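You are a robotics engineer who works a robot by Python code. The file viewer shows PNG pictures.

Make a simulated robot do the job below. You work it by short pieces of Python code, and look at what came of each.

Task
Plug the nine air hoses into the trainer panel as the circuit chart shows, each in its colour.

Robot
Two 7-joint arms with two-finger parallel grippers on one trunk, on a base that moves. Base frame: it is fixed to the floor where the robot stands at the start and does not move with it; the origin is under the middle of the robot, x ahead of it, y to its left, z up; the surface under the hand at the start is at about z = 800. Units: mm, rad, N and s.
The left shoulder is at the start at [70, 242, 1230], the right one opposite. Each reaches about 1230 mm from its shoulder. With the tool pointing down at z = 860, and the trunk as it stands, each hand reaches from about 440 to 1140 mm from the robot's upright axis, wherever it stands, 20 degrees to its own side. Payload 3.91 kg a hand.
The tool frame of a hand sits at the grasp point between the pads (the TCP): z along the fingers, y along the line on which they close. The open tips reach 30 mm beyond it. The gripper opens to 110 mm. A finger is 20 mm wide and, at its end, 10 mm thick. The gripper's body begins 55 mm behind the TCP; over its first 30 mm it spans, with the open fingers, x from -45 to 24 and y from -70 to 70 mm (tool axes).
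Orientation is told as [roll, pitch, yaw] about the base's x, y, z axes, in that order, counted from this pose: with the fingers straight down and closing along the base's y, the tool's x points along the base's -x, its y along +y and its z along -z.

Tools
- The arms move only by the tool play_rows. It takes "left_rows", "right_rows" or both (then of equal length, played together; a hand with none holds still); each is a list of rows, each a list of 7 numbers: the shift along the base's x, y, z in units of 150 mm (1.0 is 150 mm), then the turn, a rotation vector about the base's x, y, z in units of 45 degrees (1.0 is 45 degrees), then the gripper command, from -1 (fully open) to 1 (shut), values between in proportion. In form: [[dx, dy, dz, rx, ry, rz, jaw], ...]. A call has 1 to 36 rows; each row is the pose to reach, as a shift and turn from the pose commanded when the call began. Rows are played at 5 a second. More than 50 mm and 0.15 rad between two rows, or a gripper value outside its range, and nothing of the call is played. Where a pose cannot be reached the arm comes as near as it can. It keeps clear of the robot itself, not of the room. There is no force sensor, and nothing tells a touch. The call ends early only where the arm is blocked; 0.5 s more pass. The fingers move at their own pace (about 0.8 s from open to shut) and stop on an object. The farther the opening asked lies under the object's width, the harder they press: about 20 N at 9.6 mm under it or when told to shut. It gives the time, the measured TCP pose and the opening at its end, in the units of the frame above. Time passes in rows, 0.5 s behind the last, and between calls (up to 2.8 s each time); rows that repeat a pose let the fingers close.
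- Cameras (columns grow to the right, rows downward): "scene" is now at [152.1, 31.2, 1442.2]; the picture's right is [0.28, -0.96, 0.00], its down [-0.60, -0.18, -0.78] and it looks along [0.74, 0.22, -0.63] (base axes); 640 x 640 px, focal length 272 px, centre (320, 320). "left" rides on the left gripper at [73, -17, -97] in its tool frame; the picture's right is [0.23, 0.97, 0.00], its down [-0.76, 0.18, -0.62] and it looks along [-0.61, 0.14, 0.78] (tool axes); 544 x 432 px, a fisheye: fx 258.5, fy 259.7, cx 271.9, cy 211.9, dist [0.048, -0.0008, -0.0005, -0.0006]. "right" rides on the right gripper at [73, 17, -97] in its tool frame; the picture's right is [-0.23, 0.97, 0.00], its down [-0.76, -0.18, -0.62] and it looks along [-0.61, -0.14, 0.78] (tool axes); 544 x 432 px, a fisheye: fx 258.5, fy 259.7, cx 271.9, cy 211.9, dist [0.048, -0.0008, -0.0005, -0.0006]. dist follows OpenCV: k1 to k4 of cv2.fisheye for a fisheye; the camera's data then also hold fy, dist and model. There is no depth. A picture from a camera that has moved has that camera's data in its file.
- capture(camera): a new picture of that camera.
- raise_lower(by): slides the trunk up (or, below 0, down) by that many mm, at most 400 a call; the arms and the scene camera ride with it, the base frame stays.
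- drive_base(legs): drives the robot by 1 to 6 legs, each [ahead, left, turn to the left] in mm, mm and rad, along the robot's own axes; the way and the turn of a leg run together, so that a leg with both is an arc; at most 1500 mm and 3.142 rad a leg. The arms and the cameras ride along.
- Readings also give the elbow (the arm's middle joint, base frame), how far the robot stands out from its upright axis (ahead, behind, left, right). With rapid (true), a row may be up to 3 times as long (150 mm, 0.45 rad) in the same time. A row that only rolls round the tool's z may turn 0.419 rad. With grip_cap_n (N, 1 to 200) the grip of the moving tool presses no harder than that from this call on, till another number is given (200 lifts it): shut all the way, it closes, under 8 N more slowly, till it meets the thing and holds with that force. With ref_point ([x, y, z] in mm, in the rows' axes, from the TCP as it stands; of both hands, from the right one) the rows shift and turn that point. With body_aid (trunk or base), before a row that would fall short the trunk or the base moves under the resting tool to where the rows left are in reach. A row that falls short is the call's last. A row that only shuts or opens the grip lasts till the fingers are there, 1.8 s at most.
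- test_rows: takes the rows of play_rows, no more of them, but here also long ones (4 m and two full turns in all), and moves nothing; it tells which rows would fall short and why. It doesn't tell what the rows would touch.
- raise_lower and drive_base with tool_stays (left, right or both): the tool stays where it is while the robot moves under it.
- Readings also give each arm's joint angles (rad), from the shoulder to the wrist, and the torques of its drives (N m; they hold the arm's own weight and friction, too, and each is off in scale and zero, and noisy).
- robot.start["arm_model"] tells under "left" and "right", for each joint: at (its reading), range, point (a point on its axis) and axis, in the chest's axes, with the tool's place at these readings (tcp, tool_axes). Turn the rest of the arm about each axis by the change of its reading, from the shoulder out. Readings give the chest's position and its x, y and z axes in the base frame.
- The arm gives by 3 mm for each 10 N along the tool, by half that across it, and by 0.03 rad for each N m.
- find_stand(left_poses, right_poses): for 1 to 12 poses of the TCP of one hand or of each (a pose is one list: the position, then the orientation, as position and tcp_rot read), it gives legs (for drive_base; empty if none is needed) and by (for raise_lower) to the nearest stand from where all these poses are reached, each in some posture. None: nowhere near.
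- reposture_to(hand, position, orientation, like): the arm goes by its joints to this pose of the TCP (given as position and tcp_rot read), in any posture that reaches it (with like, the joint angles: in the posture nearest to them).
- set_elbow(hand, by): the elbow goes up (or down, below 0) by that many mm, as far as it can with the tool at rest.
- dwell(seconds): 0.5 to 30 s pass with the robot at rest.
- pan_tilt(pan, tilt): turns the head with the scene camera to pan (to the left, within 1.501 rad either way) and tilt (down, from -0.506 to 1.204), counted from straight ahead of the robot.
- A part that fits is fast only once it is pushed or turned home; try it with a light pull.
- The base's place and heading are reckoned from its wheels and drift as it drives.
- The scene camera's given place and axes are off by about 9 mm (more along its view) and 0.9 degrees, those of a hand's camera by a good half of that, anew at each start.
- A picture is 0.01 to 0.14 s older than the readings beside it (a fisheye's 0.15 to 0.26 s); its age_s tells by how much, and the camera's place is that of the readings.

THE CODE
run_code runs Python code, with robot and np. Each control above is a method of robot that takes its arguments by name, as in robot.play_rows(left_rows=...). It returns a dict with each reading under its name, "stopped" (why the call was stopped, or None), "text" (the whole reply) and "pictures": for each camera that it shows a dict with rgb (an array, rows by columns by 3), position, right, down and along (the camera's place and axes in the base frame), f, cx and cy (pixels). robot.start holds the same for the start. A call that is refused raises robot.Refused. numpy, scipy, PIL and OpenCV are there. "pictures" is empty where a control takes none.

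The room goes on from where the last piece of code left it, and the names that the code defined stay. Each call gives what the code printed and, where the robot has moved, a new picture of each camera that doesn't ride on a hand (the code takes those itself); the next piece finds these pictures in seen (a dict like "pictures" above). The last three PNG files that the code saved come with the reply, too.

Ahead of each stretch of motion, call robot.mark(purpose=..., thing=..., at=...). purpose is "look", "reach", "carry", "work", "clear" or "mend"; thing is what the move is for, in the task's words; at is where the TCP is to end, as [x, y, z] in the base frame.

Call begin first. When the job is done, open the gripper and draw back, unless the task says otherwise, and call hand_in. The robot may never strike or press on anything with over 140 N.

Request:
begin()

```text
The code runs in /workdir/runs/start0.
t: 0.0
left_position: [482.3, 562.6, 1173.2]
left_tcp_rot: [0.001, 0.0, 0.004]
left_gripper_width: 110.2
left_joint angles: [0.463, 1.976, -0.391, 2.22, 1.916, -1.429, 0.459]
left_joint torques: [12.64, 39.72, 20.57, -7.03, 0.14, 0.3, 0.24]
left_elbow: [10.1, 743.6, 1426.6]
right_position: [675.1, -71.5, 1216.7]
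right_tcp_rot: [-0.002, 0.002, 0.002]
right_gripper_width: 109.9
right_joint angles: [1.456, 0.576, -1.068, 1.957, -1.499, 2.011, -1.772]
right_joint torques: [48.9, 1.96, 14.55, 1.24, 0.26, 0.79, -0.66]
right_elbow: [539.6, -511.2, 1193.5]
trunk travel left (down, up): [-675.0, 265.0]
robot x, y, heading: [-0.6, -2.4, 0.003]
stands out: [729.0, 270.0, 844.0, 599.0]
chest position: [8.5, 4.6, 1229.6]
chest axes: [[1.0, 0.0, -0.007], [0.0, 1.0, -0.0028], [0.007, 0.0028, 1.0]]
head pan, tilt: [0.288, 0.675]
at 0 s; pictures: scene
```

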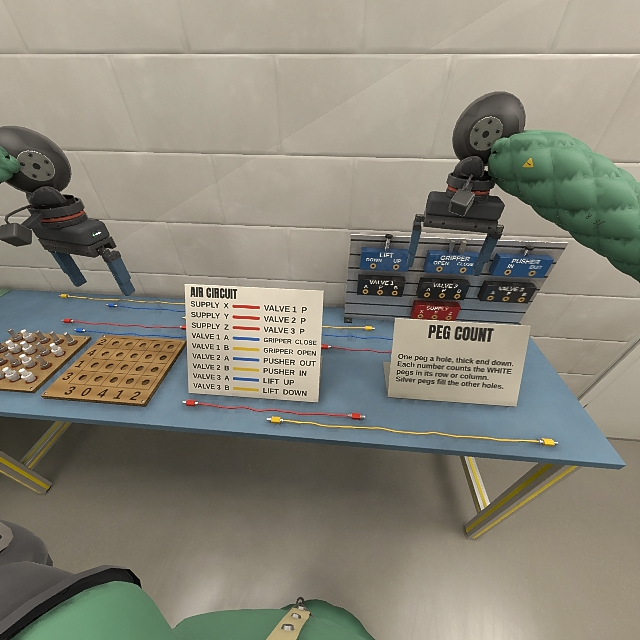

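```python
import numpy as np, cv2
from PIL import Image
print(robot.start.keys())
print(robot.start['text'])
print(robot.start['arm_model'])
def save(p,name,scale=1,crop=None):
    im=Image.fromarray(p['rgb'])
    if crop: im=im.crop(crop)
    if scale!=1: im=im.resize((int(im.width*scale),int(im.height*scale)),Image.LANCZOS)
    im.save(name)
P0={}
for c in ['scene','left','right']:
    r=robot.capture(camera=c)
    P0[c]=r['pictures'][c]
    print({k:v for k,v in P0[c].items() if k!='rgb'})
save(P0['scene'],'s.png',3,(160,200,640,500))
save(P0['left'],'l.png',2)
save(P0['right'],'r.png',2)
```

```text
dict_keys(['stopped', 'text', 't', 'left_position', 'left_tcp_rot', 'left_gripper_width', 'left_joint angles', 'left_joint torques', 'left_elbow', 'right_position', 'right_tcp_rot', 'right_gripper_width', 'right_joint angles', 'right_joint torques', 'right_elbow', 'trunk travel left (down, up)', 'robot x, y, heading', 'stands out', 'chest position', 'chest axes', 'head pan, tilt', 'pictures', 'arm_model'])
t: 0.0
left_position: [482.3, 562.6, 1173.2]
left_tcp_rot: [0.001, 0.0, 0.004]
left_gripper_width: 110.2
left_joint angles: [0.463, 1.976, -0.391, 2.22, 1.916, -1.429, 0.459]
left_joint torques: [12.64, 39.72, 20.57, -7.03, 0.14, 0.3, 0.24]
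left_elbow: [10.1, 743.6, 1426.6]
right_position: [675.1, -71.5, 1216.7]
right_tcp_rot: [-0.002, 0.002, 0.002]
right_gripper_width: 109.9
right_joint angles: [1.456, 0.576, -1.068, 1.957, -1.499, 2.011, -1.772]
right_joint torques: [48.9, 1.96, 14.55, 1.24, 0.26, 0.79, -0.66]
right_elbow: [539.6, -511.2, 1193.5]
trunk travel left (down, up): [-675.0, 265.0]
robot x, y, heading: [-0.6, -2.4, 0.003]
stands out: [729.0, 270.0, 844.0, 599.0]
chest position: [8.5, 4.6, 1229.6]
chest axes: [[1.0, 0.0, -0.007], [0.0, 1.0, -0.0028], [0.007, 0.0028, 1.0]]
head pan, tilt: [0.288, 0.675]
{'left': {'at': [0.46234, 1.97519, -0.39113, 2.21988, 1.91602, -1.43012, 0.45955], 'range': [[-1.15192, 2.96706], [-0.40143, 2.56563], [-2.56563, 2.56563], [0.03491, 2.51327], [-2.86234, 2.86234], [-2.00713, 2.00713], [-3.00197, 3.00197]], 'point': [[61.4, 152.4, 1.6], [61.4, 239.0, 1.8], [32.5, 388.0, 59.2], [1.6, 741.2, 197.0], [160.7, 702.1, 189.1], [463.0, 554.2, 145.3], [463.8, 554.5, 90.3]], 'axis': [[0.0, -1.0, -0.0028], [0.8918, -0.0013, 0.4524], [0.178, -0.9183, -0.3535], [0.0444, 0.3664, -0.9294], [-0.8907, 0.4357, 0.1292], [-0.4407, -0.8976, -0.0108], [-0.0147, -0.0048, 0.9999]], 'slides': [False, False, False, False, False, False, False], 'tcp': [465.8, 555.1, -44.7], 'tool_axes': [[-0.9999, -0.003, -0.0148], [-0.0031, 1.0, 0.0048], [0.0147, 0.0048, -0.9999]]}, 'right': {'at': [1.4556, 0.57648, -1.06814, 1.95564, -1.49976, 2.01132, -1.77238], 'range': [[-1.15192, 2.96706], [-0.40143, 2.56563], [-2.56563, 2.56563], [0.03491, 2.51327], [-2.86234, 2.86234], [-2.00713, 2.00713], [-3.00197, 3.00197]], 'point': [[61.4, -159.3, 0.7], [61.4, -246.0, 0.5], [196.6, -334.4, -14.5], [531.7, -513.4, -33.3], [595.7, -380.6, 38.6], [655.3, -80.4, 185.4], [656.0, -80.2, 130.4]], 'axis': [[0.0, -1.0, -0.0028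], [-0.1079, 0.0028, -0.9942], [0.8335, -0.5448, -0.092], [-0.1665, -0.4064, 0.8984], [0.1754, 0.8844, 0.4326], [-0.9797, 0.2002, -0.012], [0.0131, 0.0044, -0.9999]], 'slides': [False, False, False, False, False, False, False], 'tcp': [657.7, -79.6, -4.5], 'tool_axes': [[-0.9999, 0.0, -0.0131], [-0.0001, 1.0, 0.0044], [0.0131, 0.0044, -0.9999]]}}
{'position': array([ 152.1,   31.2, 1442.2]), 'right': array([ 2.838e-01, -9.589e-01,  7.000e-04]), 'down': array([-0.6046, -0.1795, -0.776 ]), 'along': array([ 0.7442,  0.2198, -0.6307]), 'f': 271.8, 'cx': 320.0, 'cy': 320.0, 'age_s': 0.02}
{'position': array([ 410.4,  544.5, 1271.6]), 'right': array([-2.298e-01,  9.733e-01,  4.000e-04]), 'down': array([0.7608, 0.1793, 0.6237]), 'along': array([ 0.6069,  0.1436, -0.7816]), 'f': 258.5, 'cx': 271.9, 'cy': 211.9, 'fy': 259.7, 'dist': array([ 0.048 , -0.0008, -0.0005, -0.0006]), 'model': 'fisheye', 'age_s': 0.174}
{'position': array([ 600.8,  -54.9, 1312.6]), 'right': array([ 0.2288,  0.9735, -0.0021]), 'down': array([ 0.7619, -0.1777,  0.6228]), 'along': array([ 0.606 , -0.1442, -0.7823]), 'f': 258.5, 'cx': 271.9, 'cy': 211.9, 'fy': 259.7, 'dist': array([ 0.048 , -0.0008, -0.0005, -0.0006]), 'model': 'fisheye', 'age_s': 0.24}
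at 0 s; pictures: s.png, l.png, r.png
```

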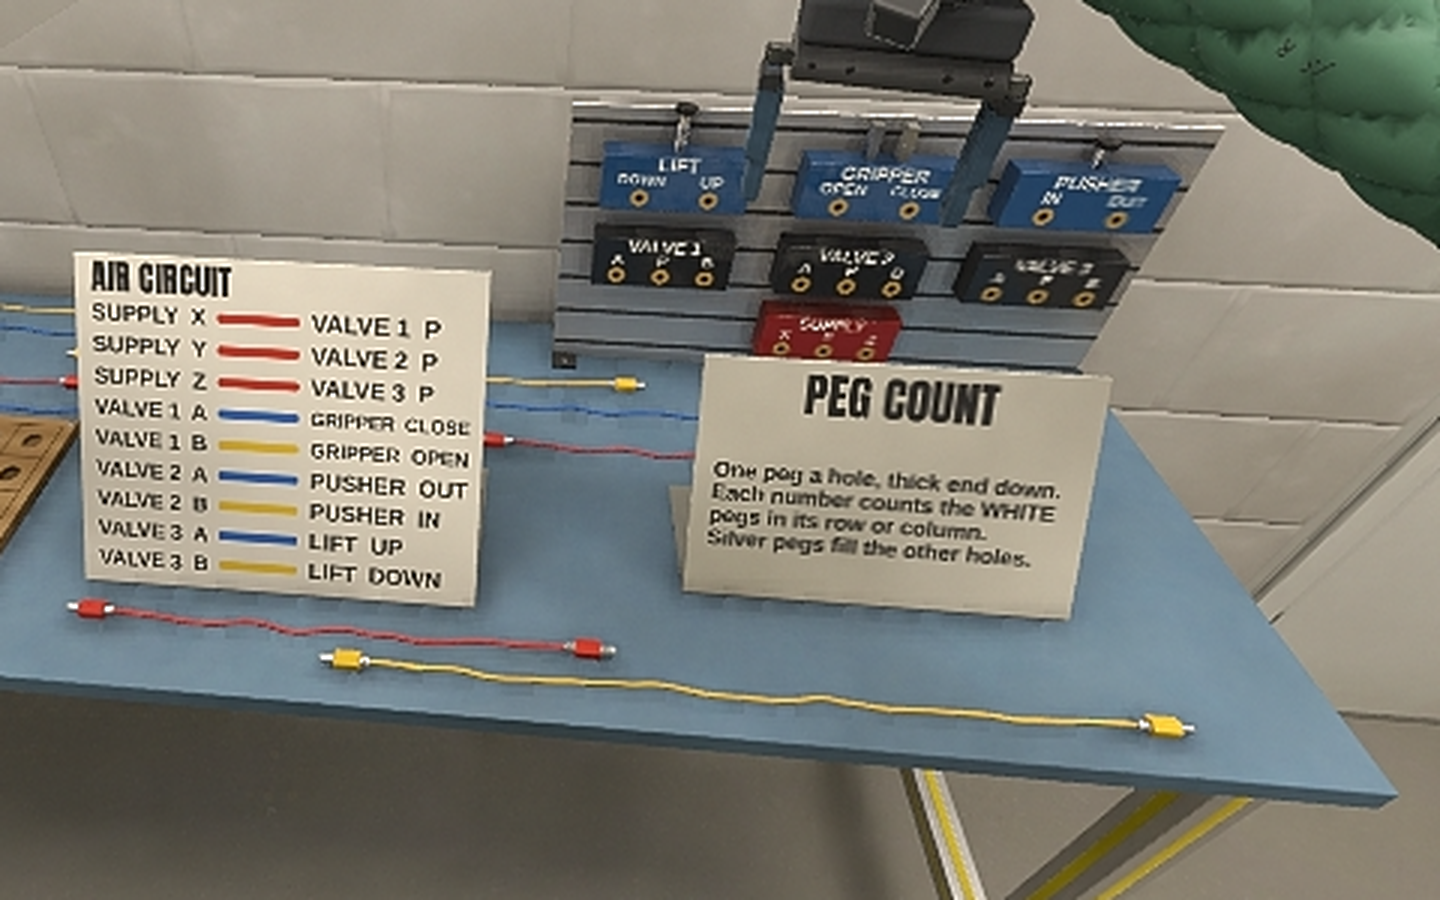

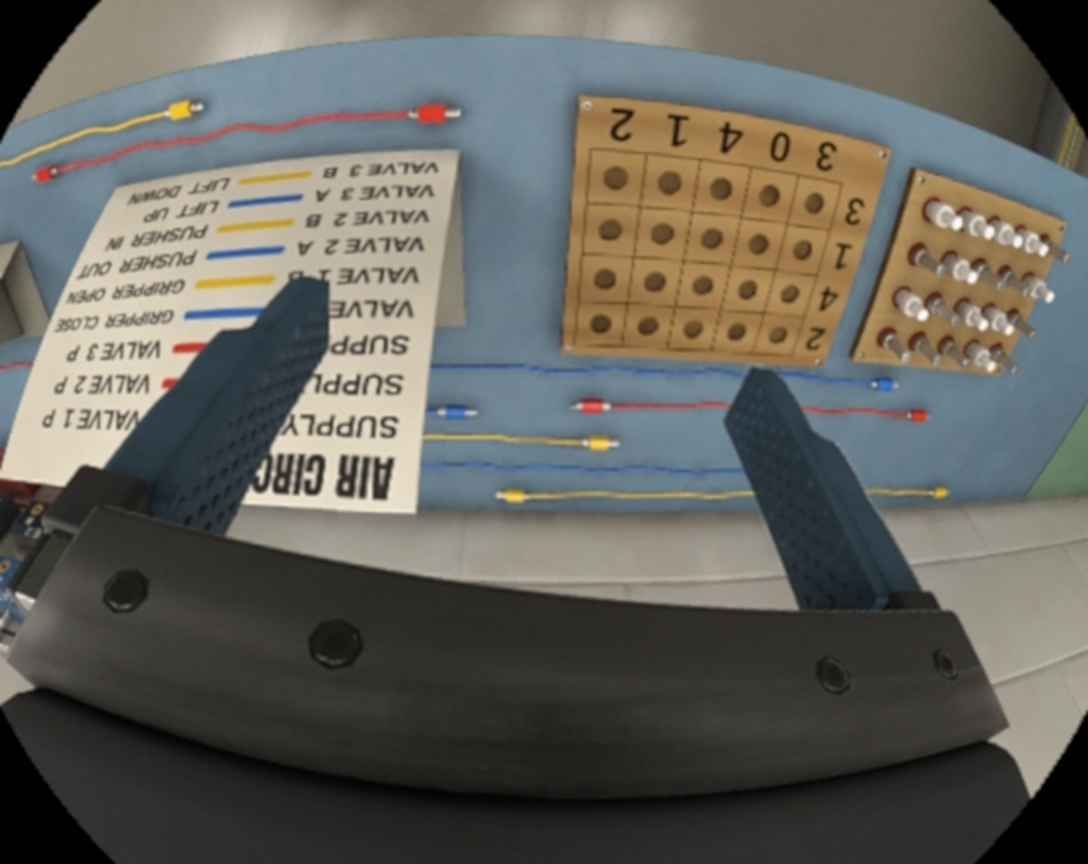

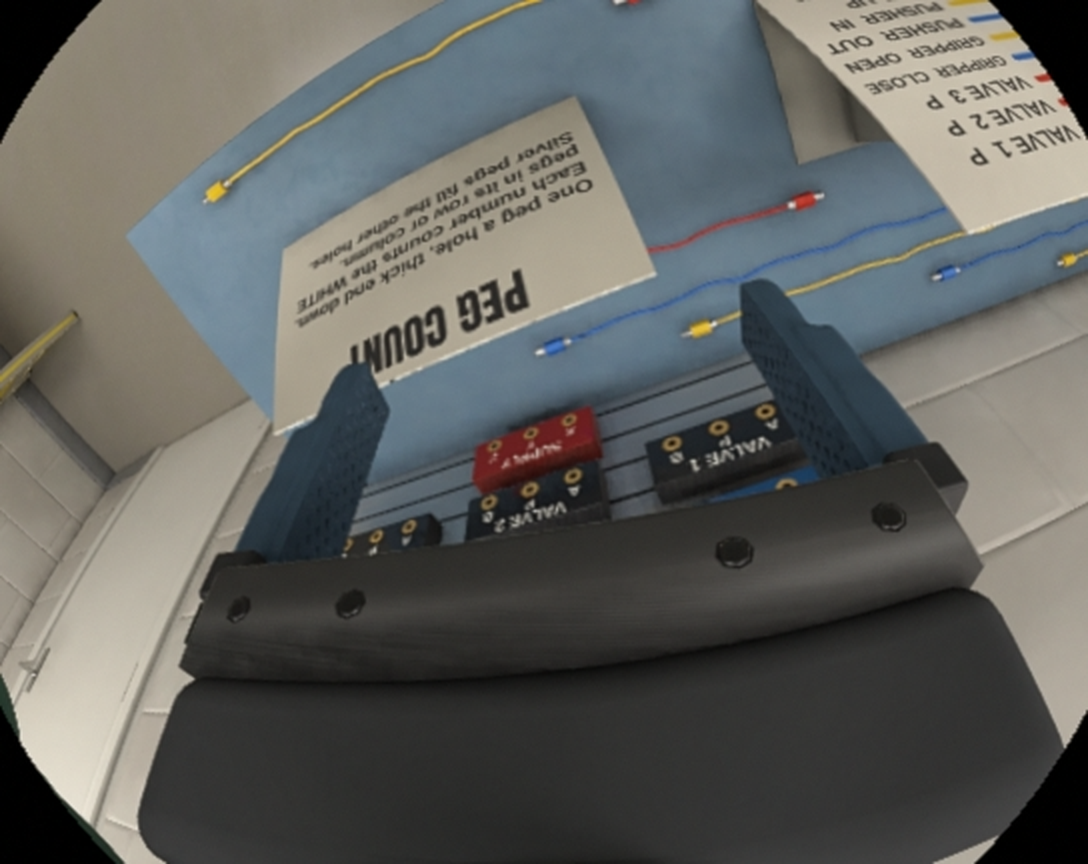

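```python
def ray(p,u,v):
    if p.get('model')=='fisheye':
        K=np.array([[p['f'],0,p['cx']],[0,p['fy'],p['cy']],[0,0,1.]])
        xd=(u-p['cx'])/p['f']; yd=(v-p['cy'])/p['fy']
        td=np.hypot(xd,yd); t=td; k=p['dist']
        for _ in range(20):
            t=td/(1+k[0]*t**2+k[1]*t**4+k[2]*t**6+k[3]*t**8)
        s=np.sin(t)/td if td>1e-9 else 1
        d=np.array([xd*s,yd*s,np.cos(t)])
    else:
        d=np.array([(u-p['cx'])/p['f'],(v-p['cy'])/p['f'],1.]); d/=np.linalg.norm(d)
    return d[0]*np.array(p['right'])+d[1]*np.array(p['down'])+d[2]*np.array(p['along'])
def proj(p,X):
    X=np.asarray(X,float); D=X-np.array(p['position'])
    x=D@np.array(p['right']); y=D@np.array(p['down']); z=D@np.array(p['along'])
    if p.get('model')=='fisheye':
        r=np.hypot(x,y); t=np.arctan2(r,z); k=p['dist']
        td=t*(1+k[0]*t**2+k[1]*t**4+k[2]*t**6+k[3]*t**8)
        s=td/np.maximum(r,1e-9)
        return np.stack([p['cx']+p['f']*x*s,p['cy']+p['fy']*y*s],-1)
    z=np.where(z>1e-6,z,1e-6)
    return np.stack([p['cx']+p['f']*x/z,p['cy']+p['f']*y/z],-1)
def onz(p,u,v,z):
    d=ray(p,u,v); o=np.array(p['position']); return o+d*(z-o[2])/d[2]
def tri(obs):
    A=np.zeros((3,3));b=np.zeros(3)
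    for p,u,v in obs:
        d=ray(p,u,v);M=np.eye(3)-np.outer(d,d);A+=M;b+=M@np.array(p['position'])
    X=np.linalg.solve(A,b)
    return X,[np.round(proj(p,X)-[u,v],1) for p,u,v in obs]
def top(p,z,xr,yr,s=1.0,grid=100):
    xs=np.arange(xr[1],xr[0],-1/s); ys=np.arange(yr[1],yr[0],-1/s)
    Y,X=np.meshgrid(ys,xs)
    uv=proj(p,np.stack([X,Y,np.full_like(X,z)],-1)).astype(np.float32)
    im=cv2.remap(p['rgb'],uv[...,0],uv[...,1],cv2.INTER_CUBIC)
    im=np.ascontiguousarray(im)
    if grid:
        for x in np.arange(np.ceil(xr[0]/grid)*grid,xr[1],grid):
            r=int((xr[1]-x)*s); cv2.line(im,(0,r),(12,r),(255,255,255),1); cv2.putText(im,str(int(x)),(14,r+4),0,0.4,(255,255,255),1)
        for y in np.arange(np.ceil(yr[0]/grid)*grid,yr[1],grid):
            c=int((yr[1]-y)*s); cv2.line(im,(c,0),(c,12),(255,255,255),1); cv2.putText(im,str(int(y)),(c-12,24),0,0.4,(255,255,255),1)
        for x in np.arange(np.ceil(xr[0]/grid)*grid,xr[1],grid):
            for y in np.arange(np.ceil(yr[0]/grid)*grid,yr[1],grid):
                cv2.drawMarker(im,(int((yr[1]-y)*s),int((xr[1]-x)*s)),(255,255,255),cv2.MARKER_CROSS,5,1)
    return im
for c in P0:
    Image.fromarray(top(P0[c],806,(400,1200),(-550,1250),0.9)).save(f't_{c}.png')
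```

```text
at 0 s; pictures: t_scene.png, t_left.png, t_right.png
```

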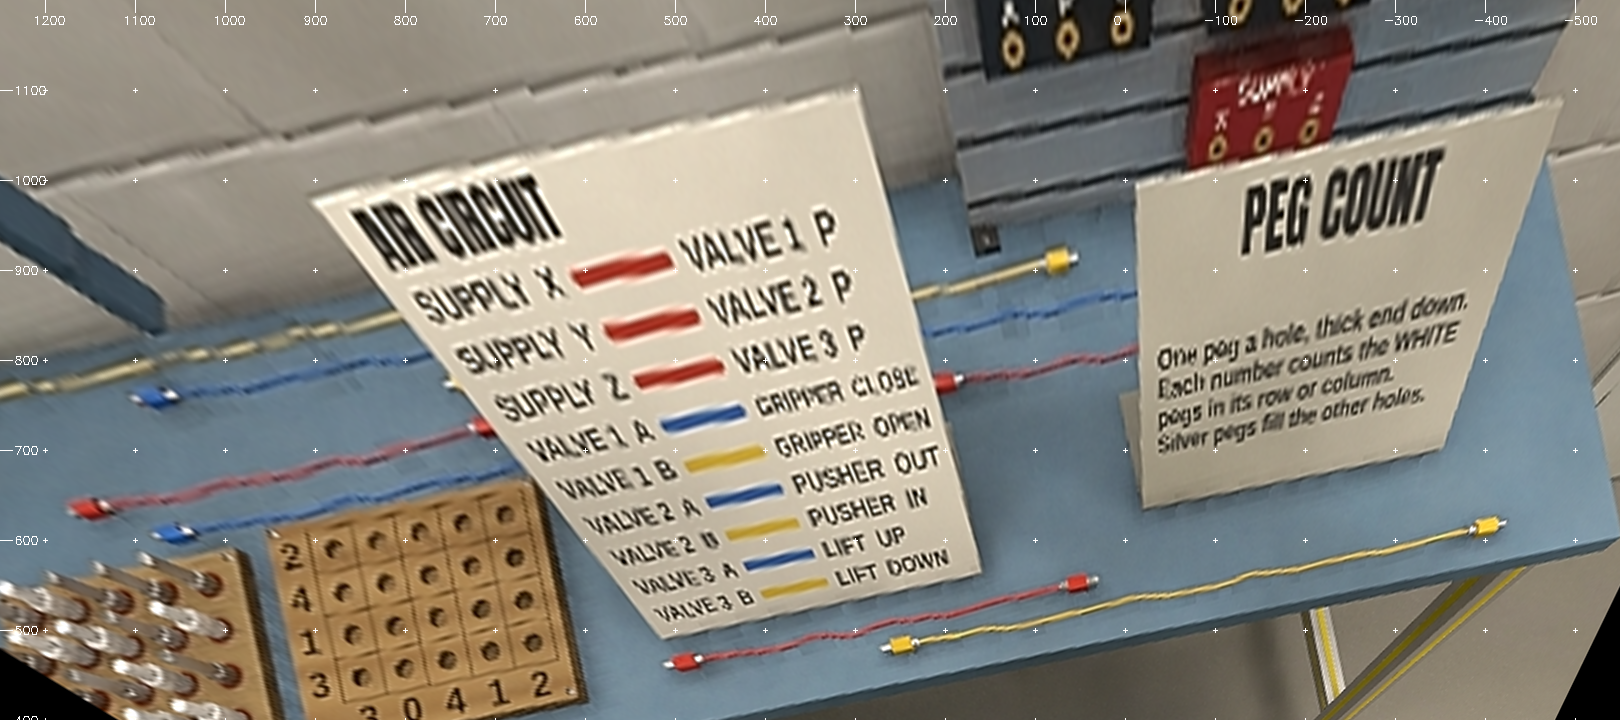

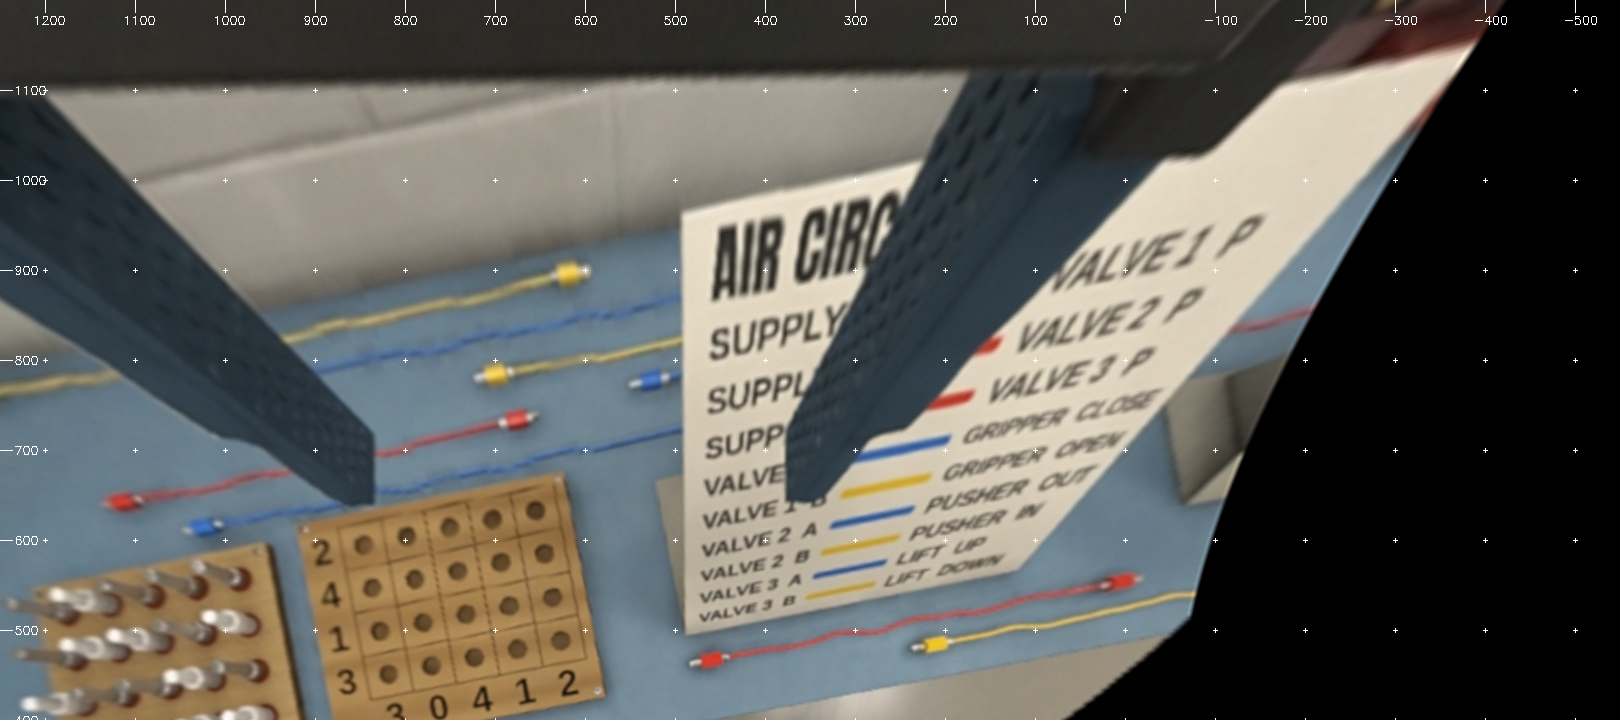

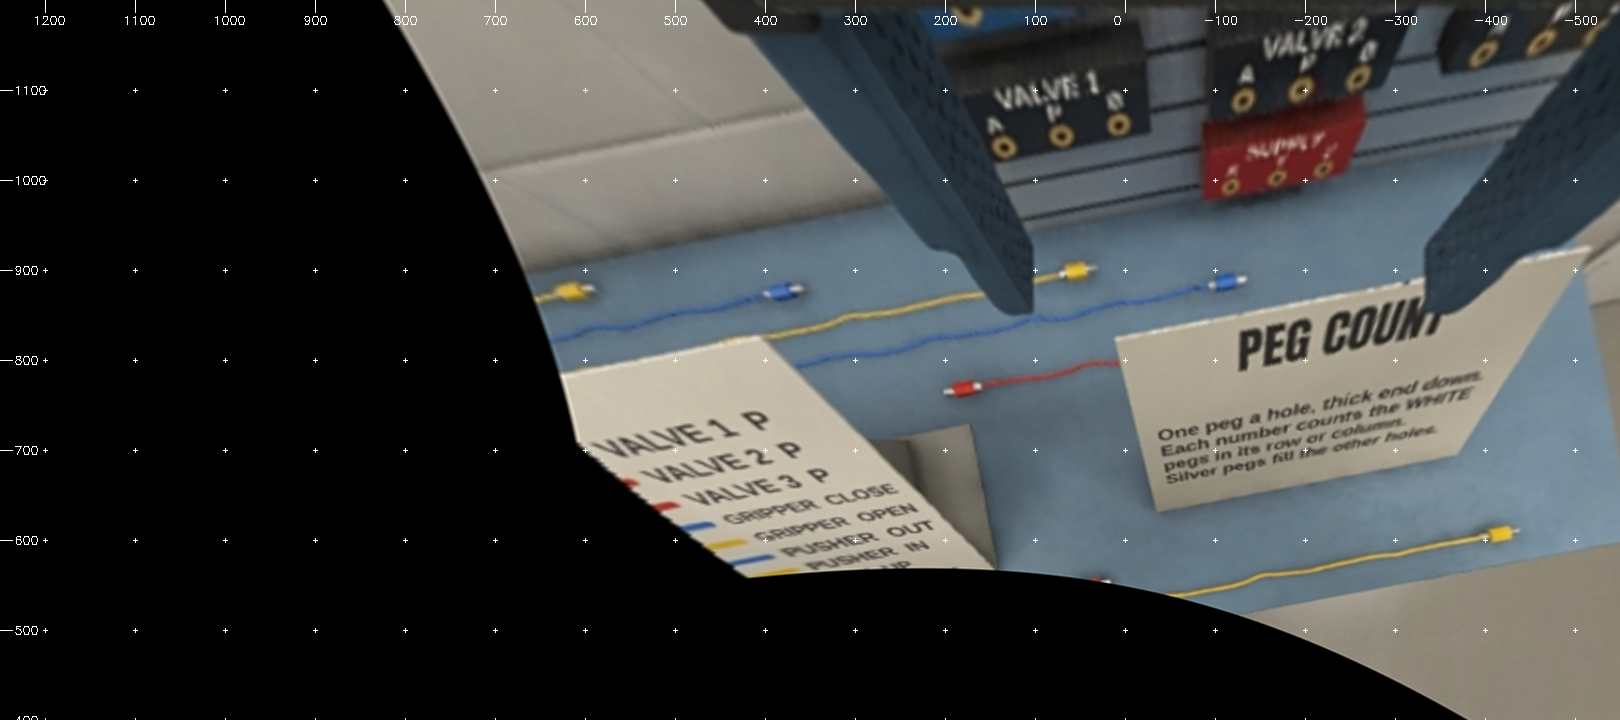

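```python
def zoom(p,box,s,name,pts=None,step=20,rot=False):
    x0,y0,x1,y1=[int(b) for b in box]
    im=p['rgb'] if isinstance(p,dict) else p
    M=np.array([[s,0,-x0*s+ (s-1)/2],[0,s,-y0*s+(s-1)/2]],float)
    out=cv2.warpAffine(im,M,(int((x1-x0)*s),int((y1-y0)*s)),flags=cv2.INTER_CUBIC)
    out=np.ascontiguousarray(out)
    for x in range((x0//step+1)*step,x1,step):
        c=int((x-x0)*s+(s-1)/2); cv2.line(out,(c,0),(c,8),(0,255,0),1); cv2.putText(out,str(x),(c-12,20),0,0.4,(0,255,0),1)
    for y in range((y0//step+1)*step,y1,step):
        c=int((y-y0)*s+(s-1)/2); cv2.line(out,(0,c),(8,c),(0,255,0),1); cv2.putText(out,str(y),(10,c+4),0,0.4,(0,255,0),1)
    if pts is not None:
        for q in np.atleast_2d(pts):
            if np.all(np.abs(q)<5000):
                cv2.drawMarker(out,(int(round((q[0]-x0)*s+(s-1)/2)),int(round((q[1]-y0)*s+(s-1)/2))),(255,0,255),cv2.MARKER_CROSS,9,1)
    if name: Image.fromarray(out).save(name)
    return out
zoom(P0['scene'],(335,220,585,345),6,'a.png');
zoom(P0['right'],(160,120,420,290),6,'b.png');
zoom(P0['left'],(160,30,260,90),12,'c.png');
```

```text
at 0 s; pictures: a.png, b.png, c.png
```

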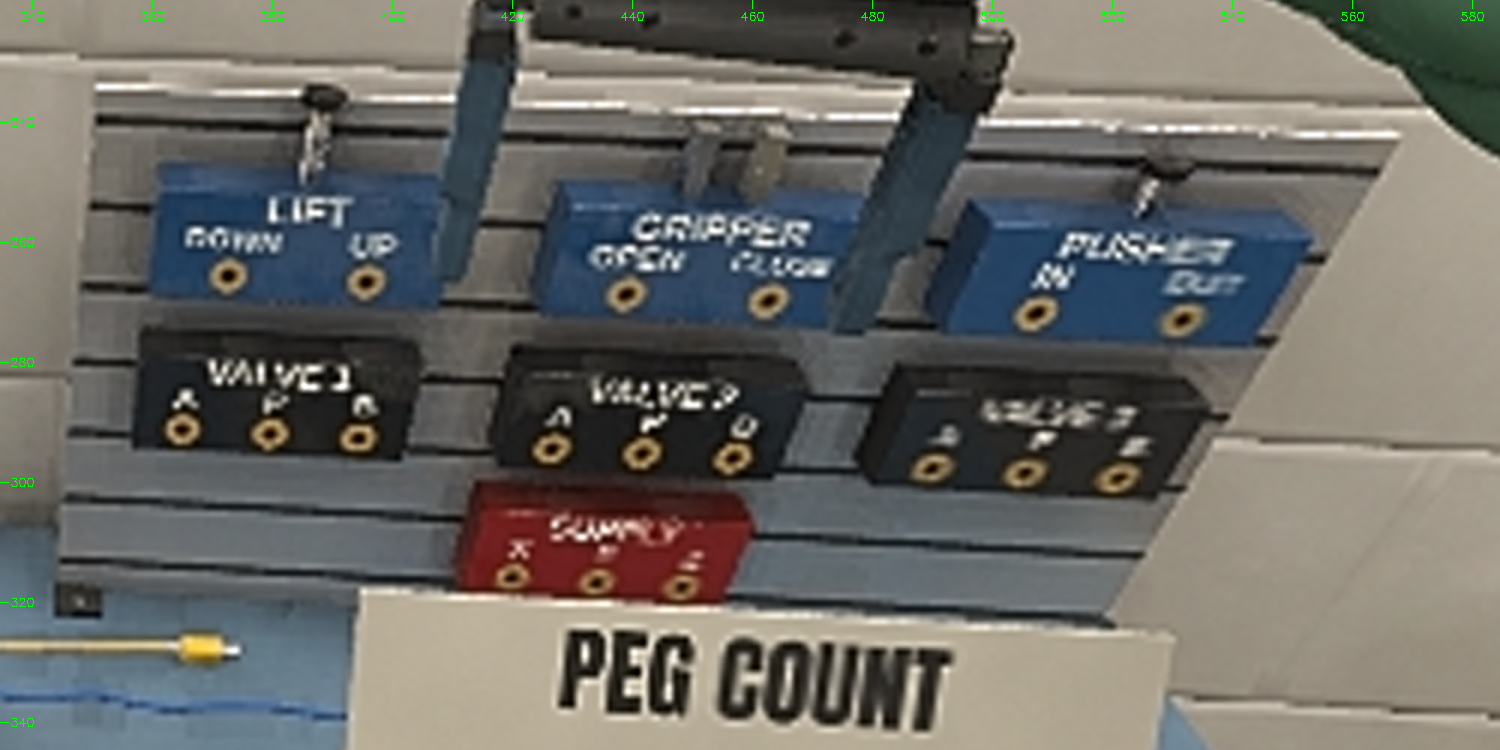

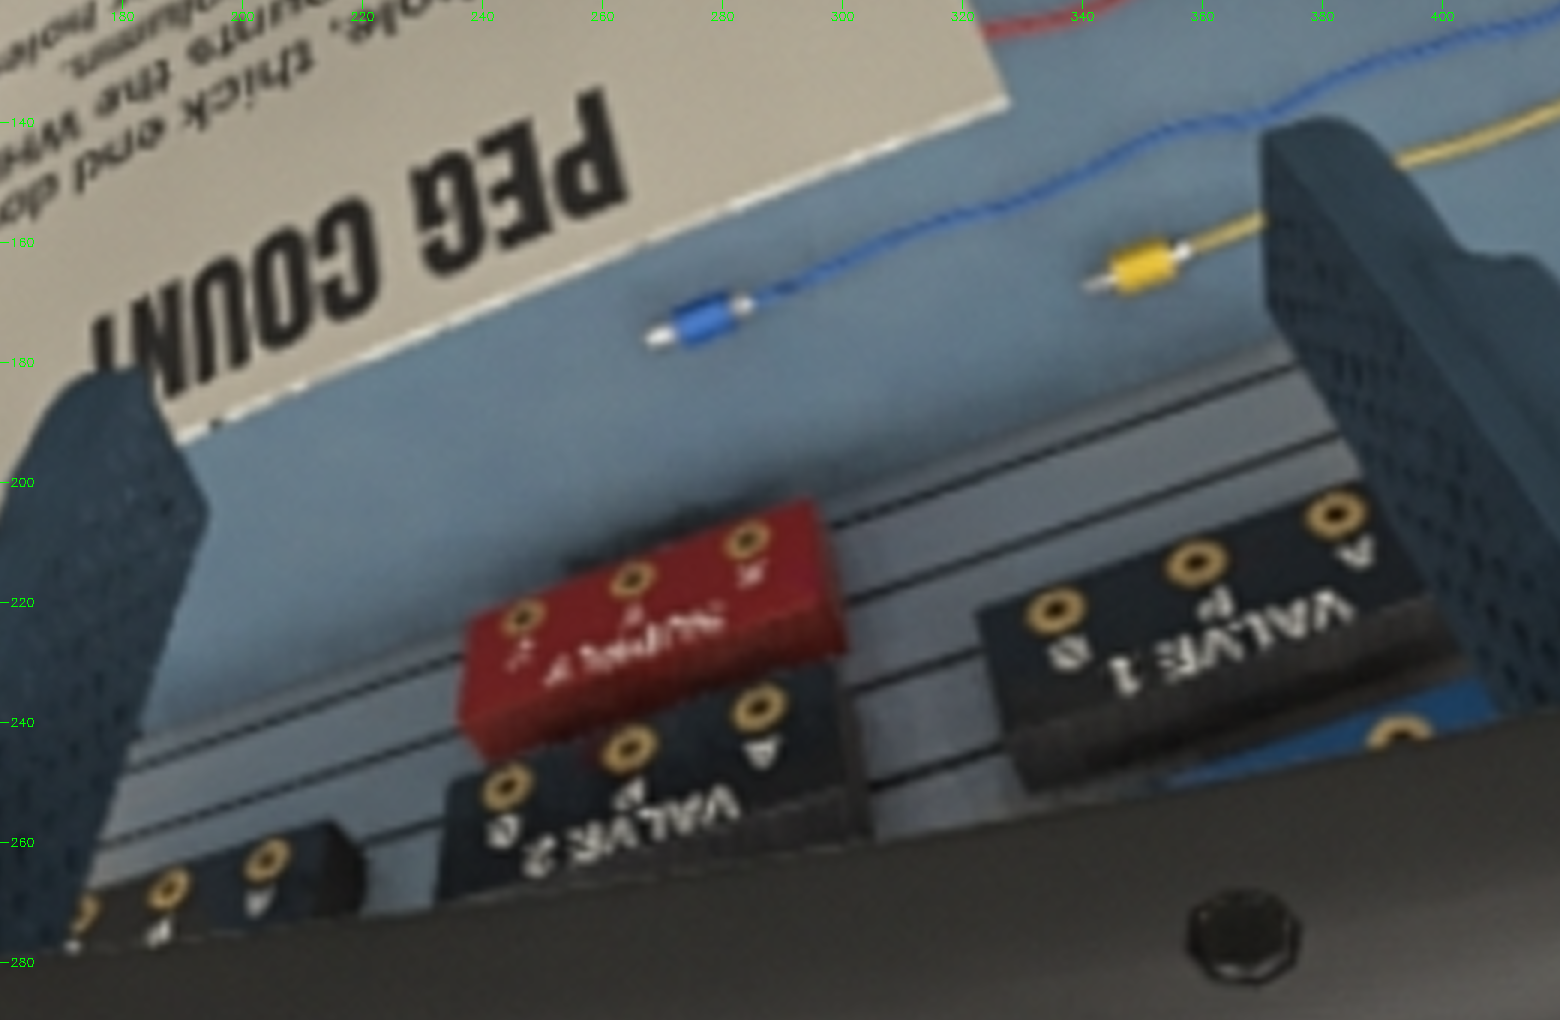

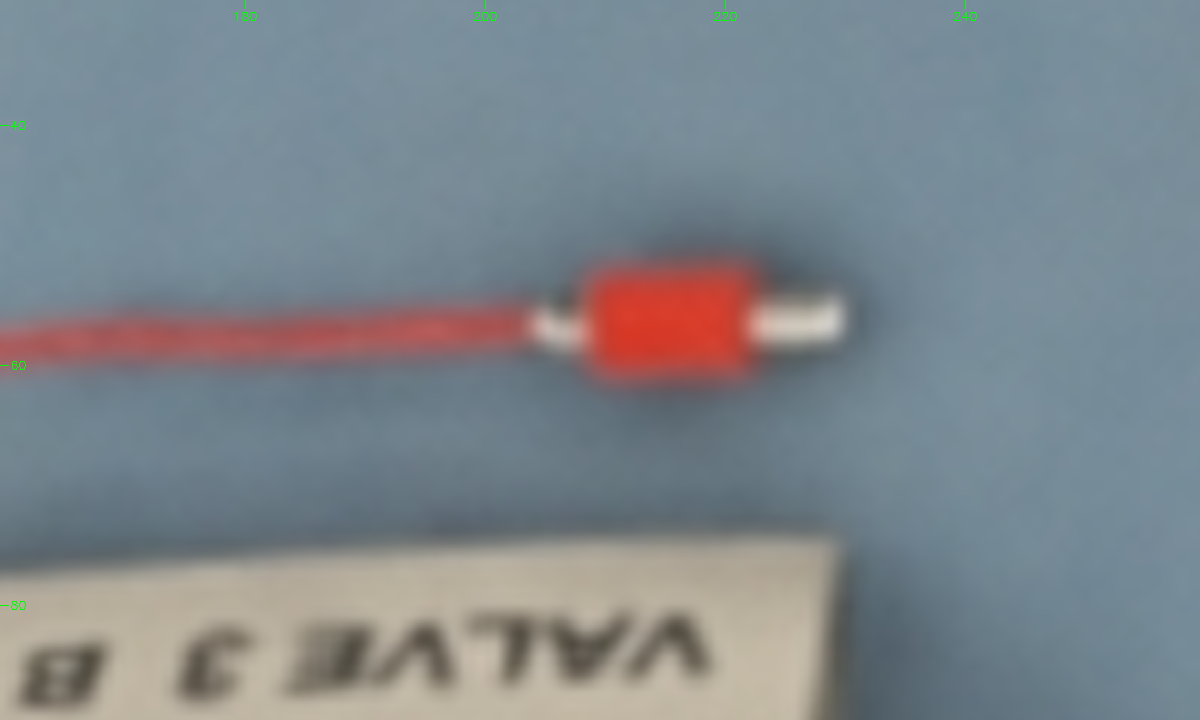

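```python
def za(x,y): return (335+(x-2.5)/6,220+(y-2.5)/6)
def zb(x,y): return (160+(x-2.5)/6,120+(y-2.5)/6)
S0={'LD':za(228,275),'LU':za(367,281),'GO':za(626,294),'GC':za(769,300),'PI':za(1036,313),'PO':za(1182,320),
'1A':za(182,429),'1P':za(270,433),'1B':za(359,438),'2A':za(552,448),'2P':za(642,453),'2B':za(733,457),'3A':za(933,468),'3P':za(1025,473),'3B':za(1118,478),
'X':za(513,576),'Y':za(597,581),'Z':za(681,586),'pegTL':za(360,590),'pegTR':za(1174,633),'Y2r':za(202,648)}
R0={'X':zb(746,540),'Y':zb(633,580),'Z':zb(523,617),'2A':zb(759,707),'2P':zb(629,748),'2B':zb(506,787),'1A':zb(1336,514),'1P':zb(1196,563),'1B':zb(1056,610),'3A':zb(267,860),'3P':zb(169,889),'pegTL':zb(1010,101),'Y2r':zb(1143,266),'LU':zb(1401,740)}
S0.update({'pegBL':(160+685/3,200+589/3),'pegBR':(160+1071/3,200+617/3),'airTR':(160+491/3,200+271/3),'airTL':(160+74/3,200+253/3),'airBR':(160+474/3,200+604/3),'airBL':(160+85/3,200+578/3),'Y1r':(160+1163/3,200+726/3),'Y1l':(160+346/3,200+659/3),'R1l':(160+94/3,200+608/3),'R1r':(160+589/3,200+648/3),'R3l':(160+493/3,200+440/3),'corner':(160+1397/3,200+794/3)})
R0.update({'pegBL':(576/2,97/2),'pegBR':(285/2,249/2),'pegTR':(274/2,434/2),'airTR':(969/2,233/2),'Y1r':(217/2,191/2),'R3l':(803/2,202/2),'corner':(127/2,236/2)})
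L0={'airTL':(415/2,512/2),'airBL':(458/2,150/2),'airBR':(118/2,187/2),'Y1l':(181/2,109/2),'R1l':(431/2,113/2),'R1r':(45/2,175/2)}
for k in S0:
    obs=[(P0['scene'],*S0[k])]
    if k in R0: obs.append((P0['right'],*R0[k]))
    if k in L0: obs.append((P0['left'],*L0[k]))
    if len(obs)>1:
        X,e=tri(obs); print(k,np.round(X),e)
```

```text
LU [ 824.   29. 1111.] [array([-1.7, -3.4]), array([-6.4, -5.5])]
1A [932.  96. 936.] [array([2.2, 2.1]), array([4.8, 1.9])]
1P [937.  48. 940.] [array([2.5, 1.9]), array([5. , 1.5])]
1B [940.  -0. 945.] [array([2.7, 1.6]), array([5.1, 1. ])]
2A [941. -98. 961.] [array([3.1, 0.6]), array([ 4.9, -0.4])]
2P [ 940. -141.  968.] [array([3. , 0.2]), array([ 4.4, -1. ])]
2B [ 941. -183.  974.] [array([ 2.8, -0.3]), array([ 3.8, -1.4])]
3A [ 953. -274.  979.] [array([ 2. , -0.7]), array([ 2.2, -1.5])]
3P [ 960. -317.  979.] [array([ 1.8, -0.7]), array([ 1.7, -1.4])]
X [942. -99. 873.] [array([3.1, 0.7]), array([ 4.7, -0.4])]
Y [ 945. -143.  878.] [array([3.1, 0.3]), array([ 4.3, -0.8])]
Z [ 947. -185.  884.] [array([3.1, 0. ]), array([ 4. , -1.2])]
pegTL [744.  -6. 993.] [array([2.5, 1.2]), array([5.2, 0.5])]
pegTR [ 792. -324. 1012.] [array([ 1.7, -0.6]), array([ 1.7, -1.3])]
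Y2r [902.  65. 808.] [array([2.5, 1.6]), array([4.5, 0.8])]
pegBL [635. -28. 807.] [array([2.1, 0.8]), array([ 3.2, -0.2])]
pegBR [ 693. -351.  821.] [array([ 1.9, -0.2]), array([ 1.7, -0.9])]
airTR [ 718.  186. 1058.] [array([1.1, 1.8]), array([3.8, 2.1])]
airTL [ 623.  525. 1084.] [array([ 0.5, -2.3]), array([ 1.1, -5.5])]
airBR [553. 153. 834.] [array([ 0.8, -1.7]), array([ 0.9, -2.2])]
airBL [484. 494. 830.] [array([ 2.2, -2.1]), array([ 2.3, -3.7])]
Y1r [ 608. -399.  818.] [array([ 2.9, -0.2]), array([ 2.3, -1.2])]
Y1l [474. 237. 835.] [array([ 1.4, -2.2]), array([ 1.4, -3.1])]
R1l [459. 467. 830.] [array([ 1.9, -1.8]), array([ 2. , -3.2])]
R1r [540.  49. 837.] [array([ 1.1, -2.4]), array([ 1.1, -2.9])]
R3l [778. 194. 794.] [array([2. , 1.8]), array([4.1, 1.1])]
corner [ 604. -554.  810.] [array([ 3. , -0.4]), array([ 1.7, -1.2])]
at 0 s; pictures: none, as the robot has not moved
```

```python
from scipy.optimize import least_squares
from scipy.spatial.transform import Rotation as Rot
def corr(p,d):
    # d: 3 shift in camera axes (mm), 3 rotvec in camera axes
    Rm=np.stack([p['right'],p['down'],p['along']],1)
    U,_,Vt=np.linalg.svd(Rm);Rm=U@Vt
    q=dict(p); q['position']=np.array(p['position'])+Rm@d[:3]
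    R2=Rm@Rot.from_rotvec(d[3:6]).as_matrix()
    q['right'],q['down'],q['along']=R2.T
    return q
zoom(P0['scene'],(0,280,200,420),7,'a.png');
zoom(P0['left'],(230,30,500,270),5,'b.png');
zoom(P0['right'],(440,90,544,160),10,'c.png');
```

```text
at 0 s; pictures: a.png, b.png, c.png
```

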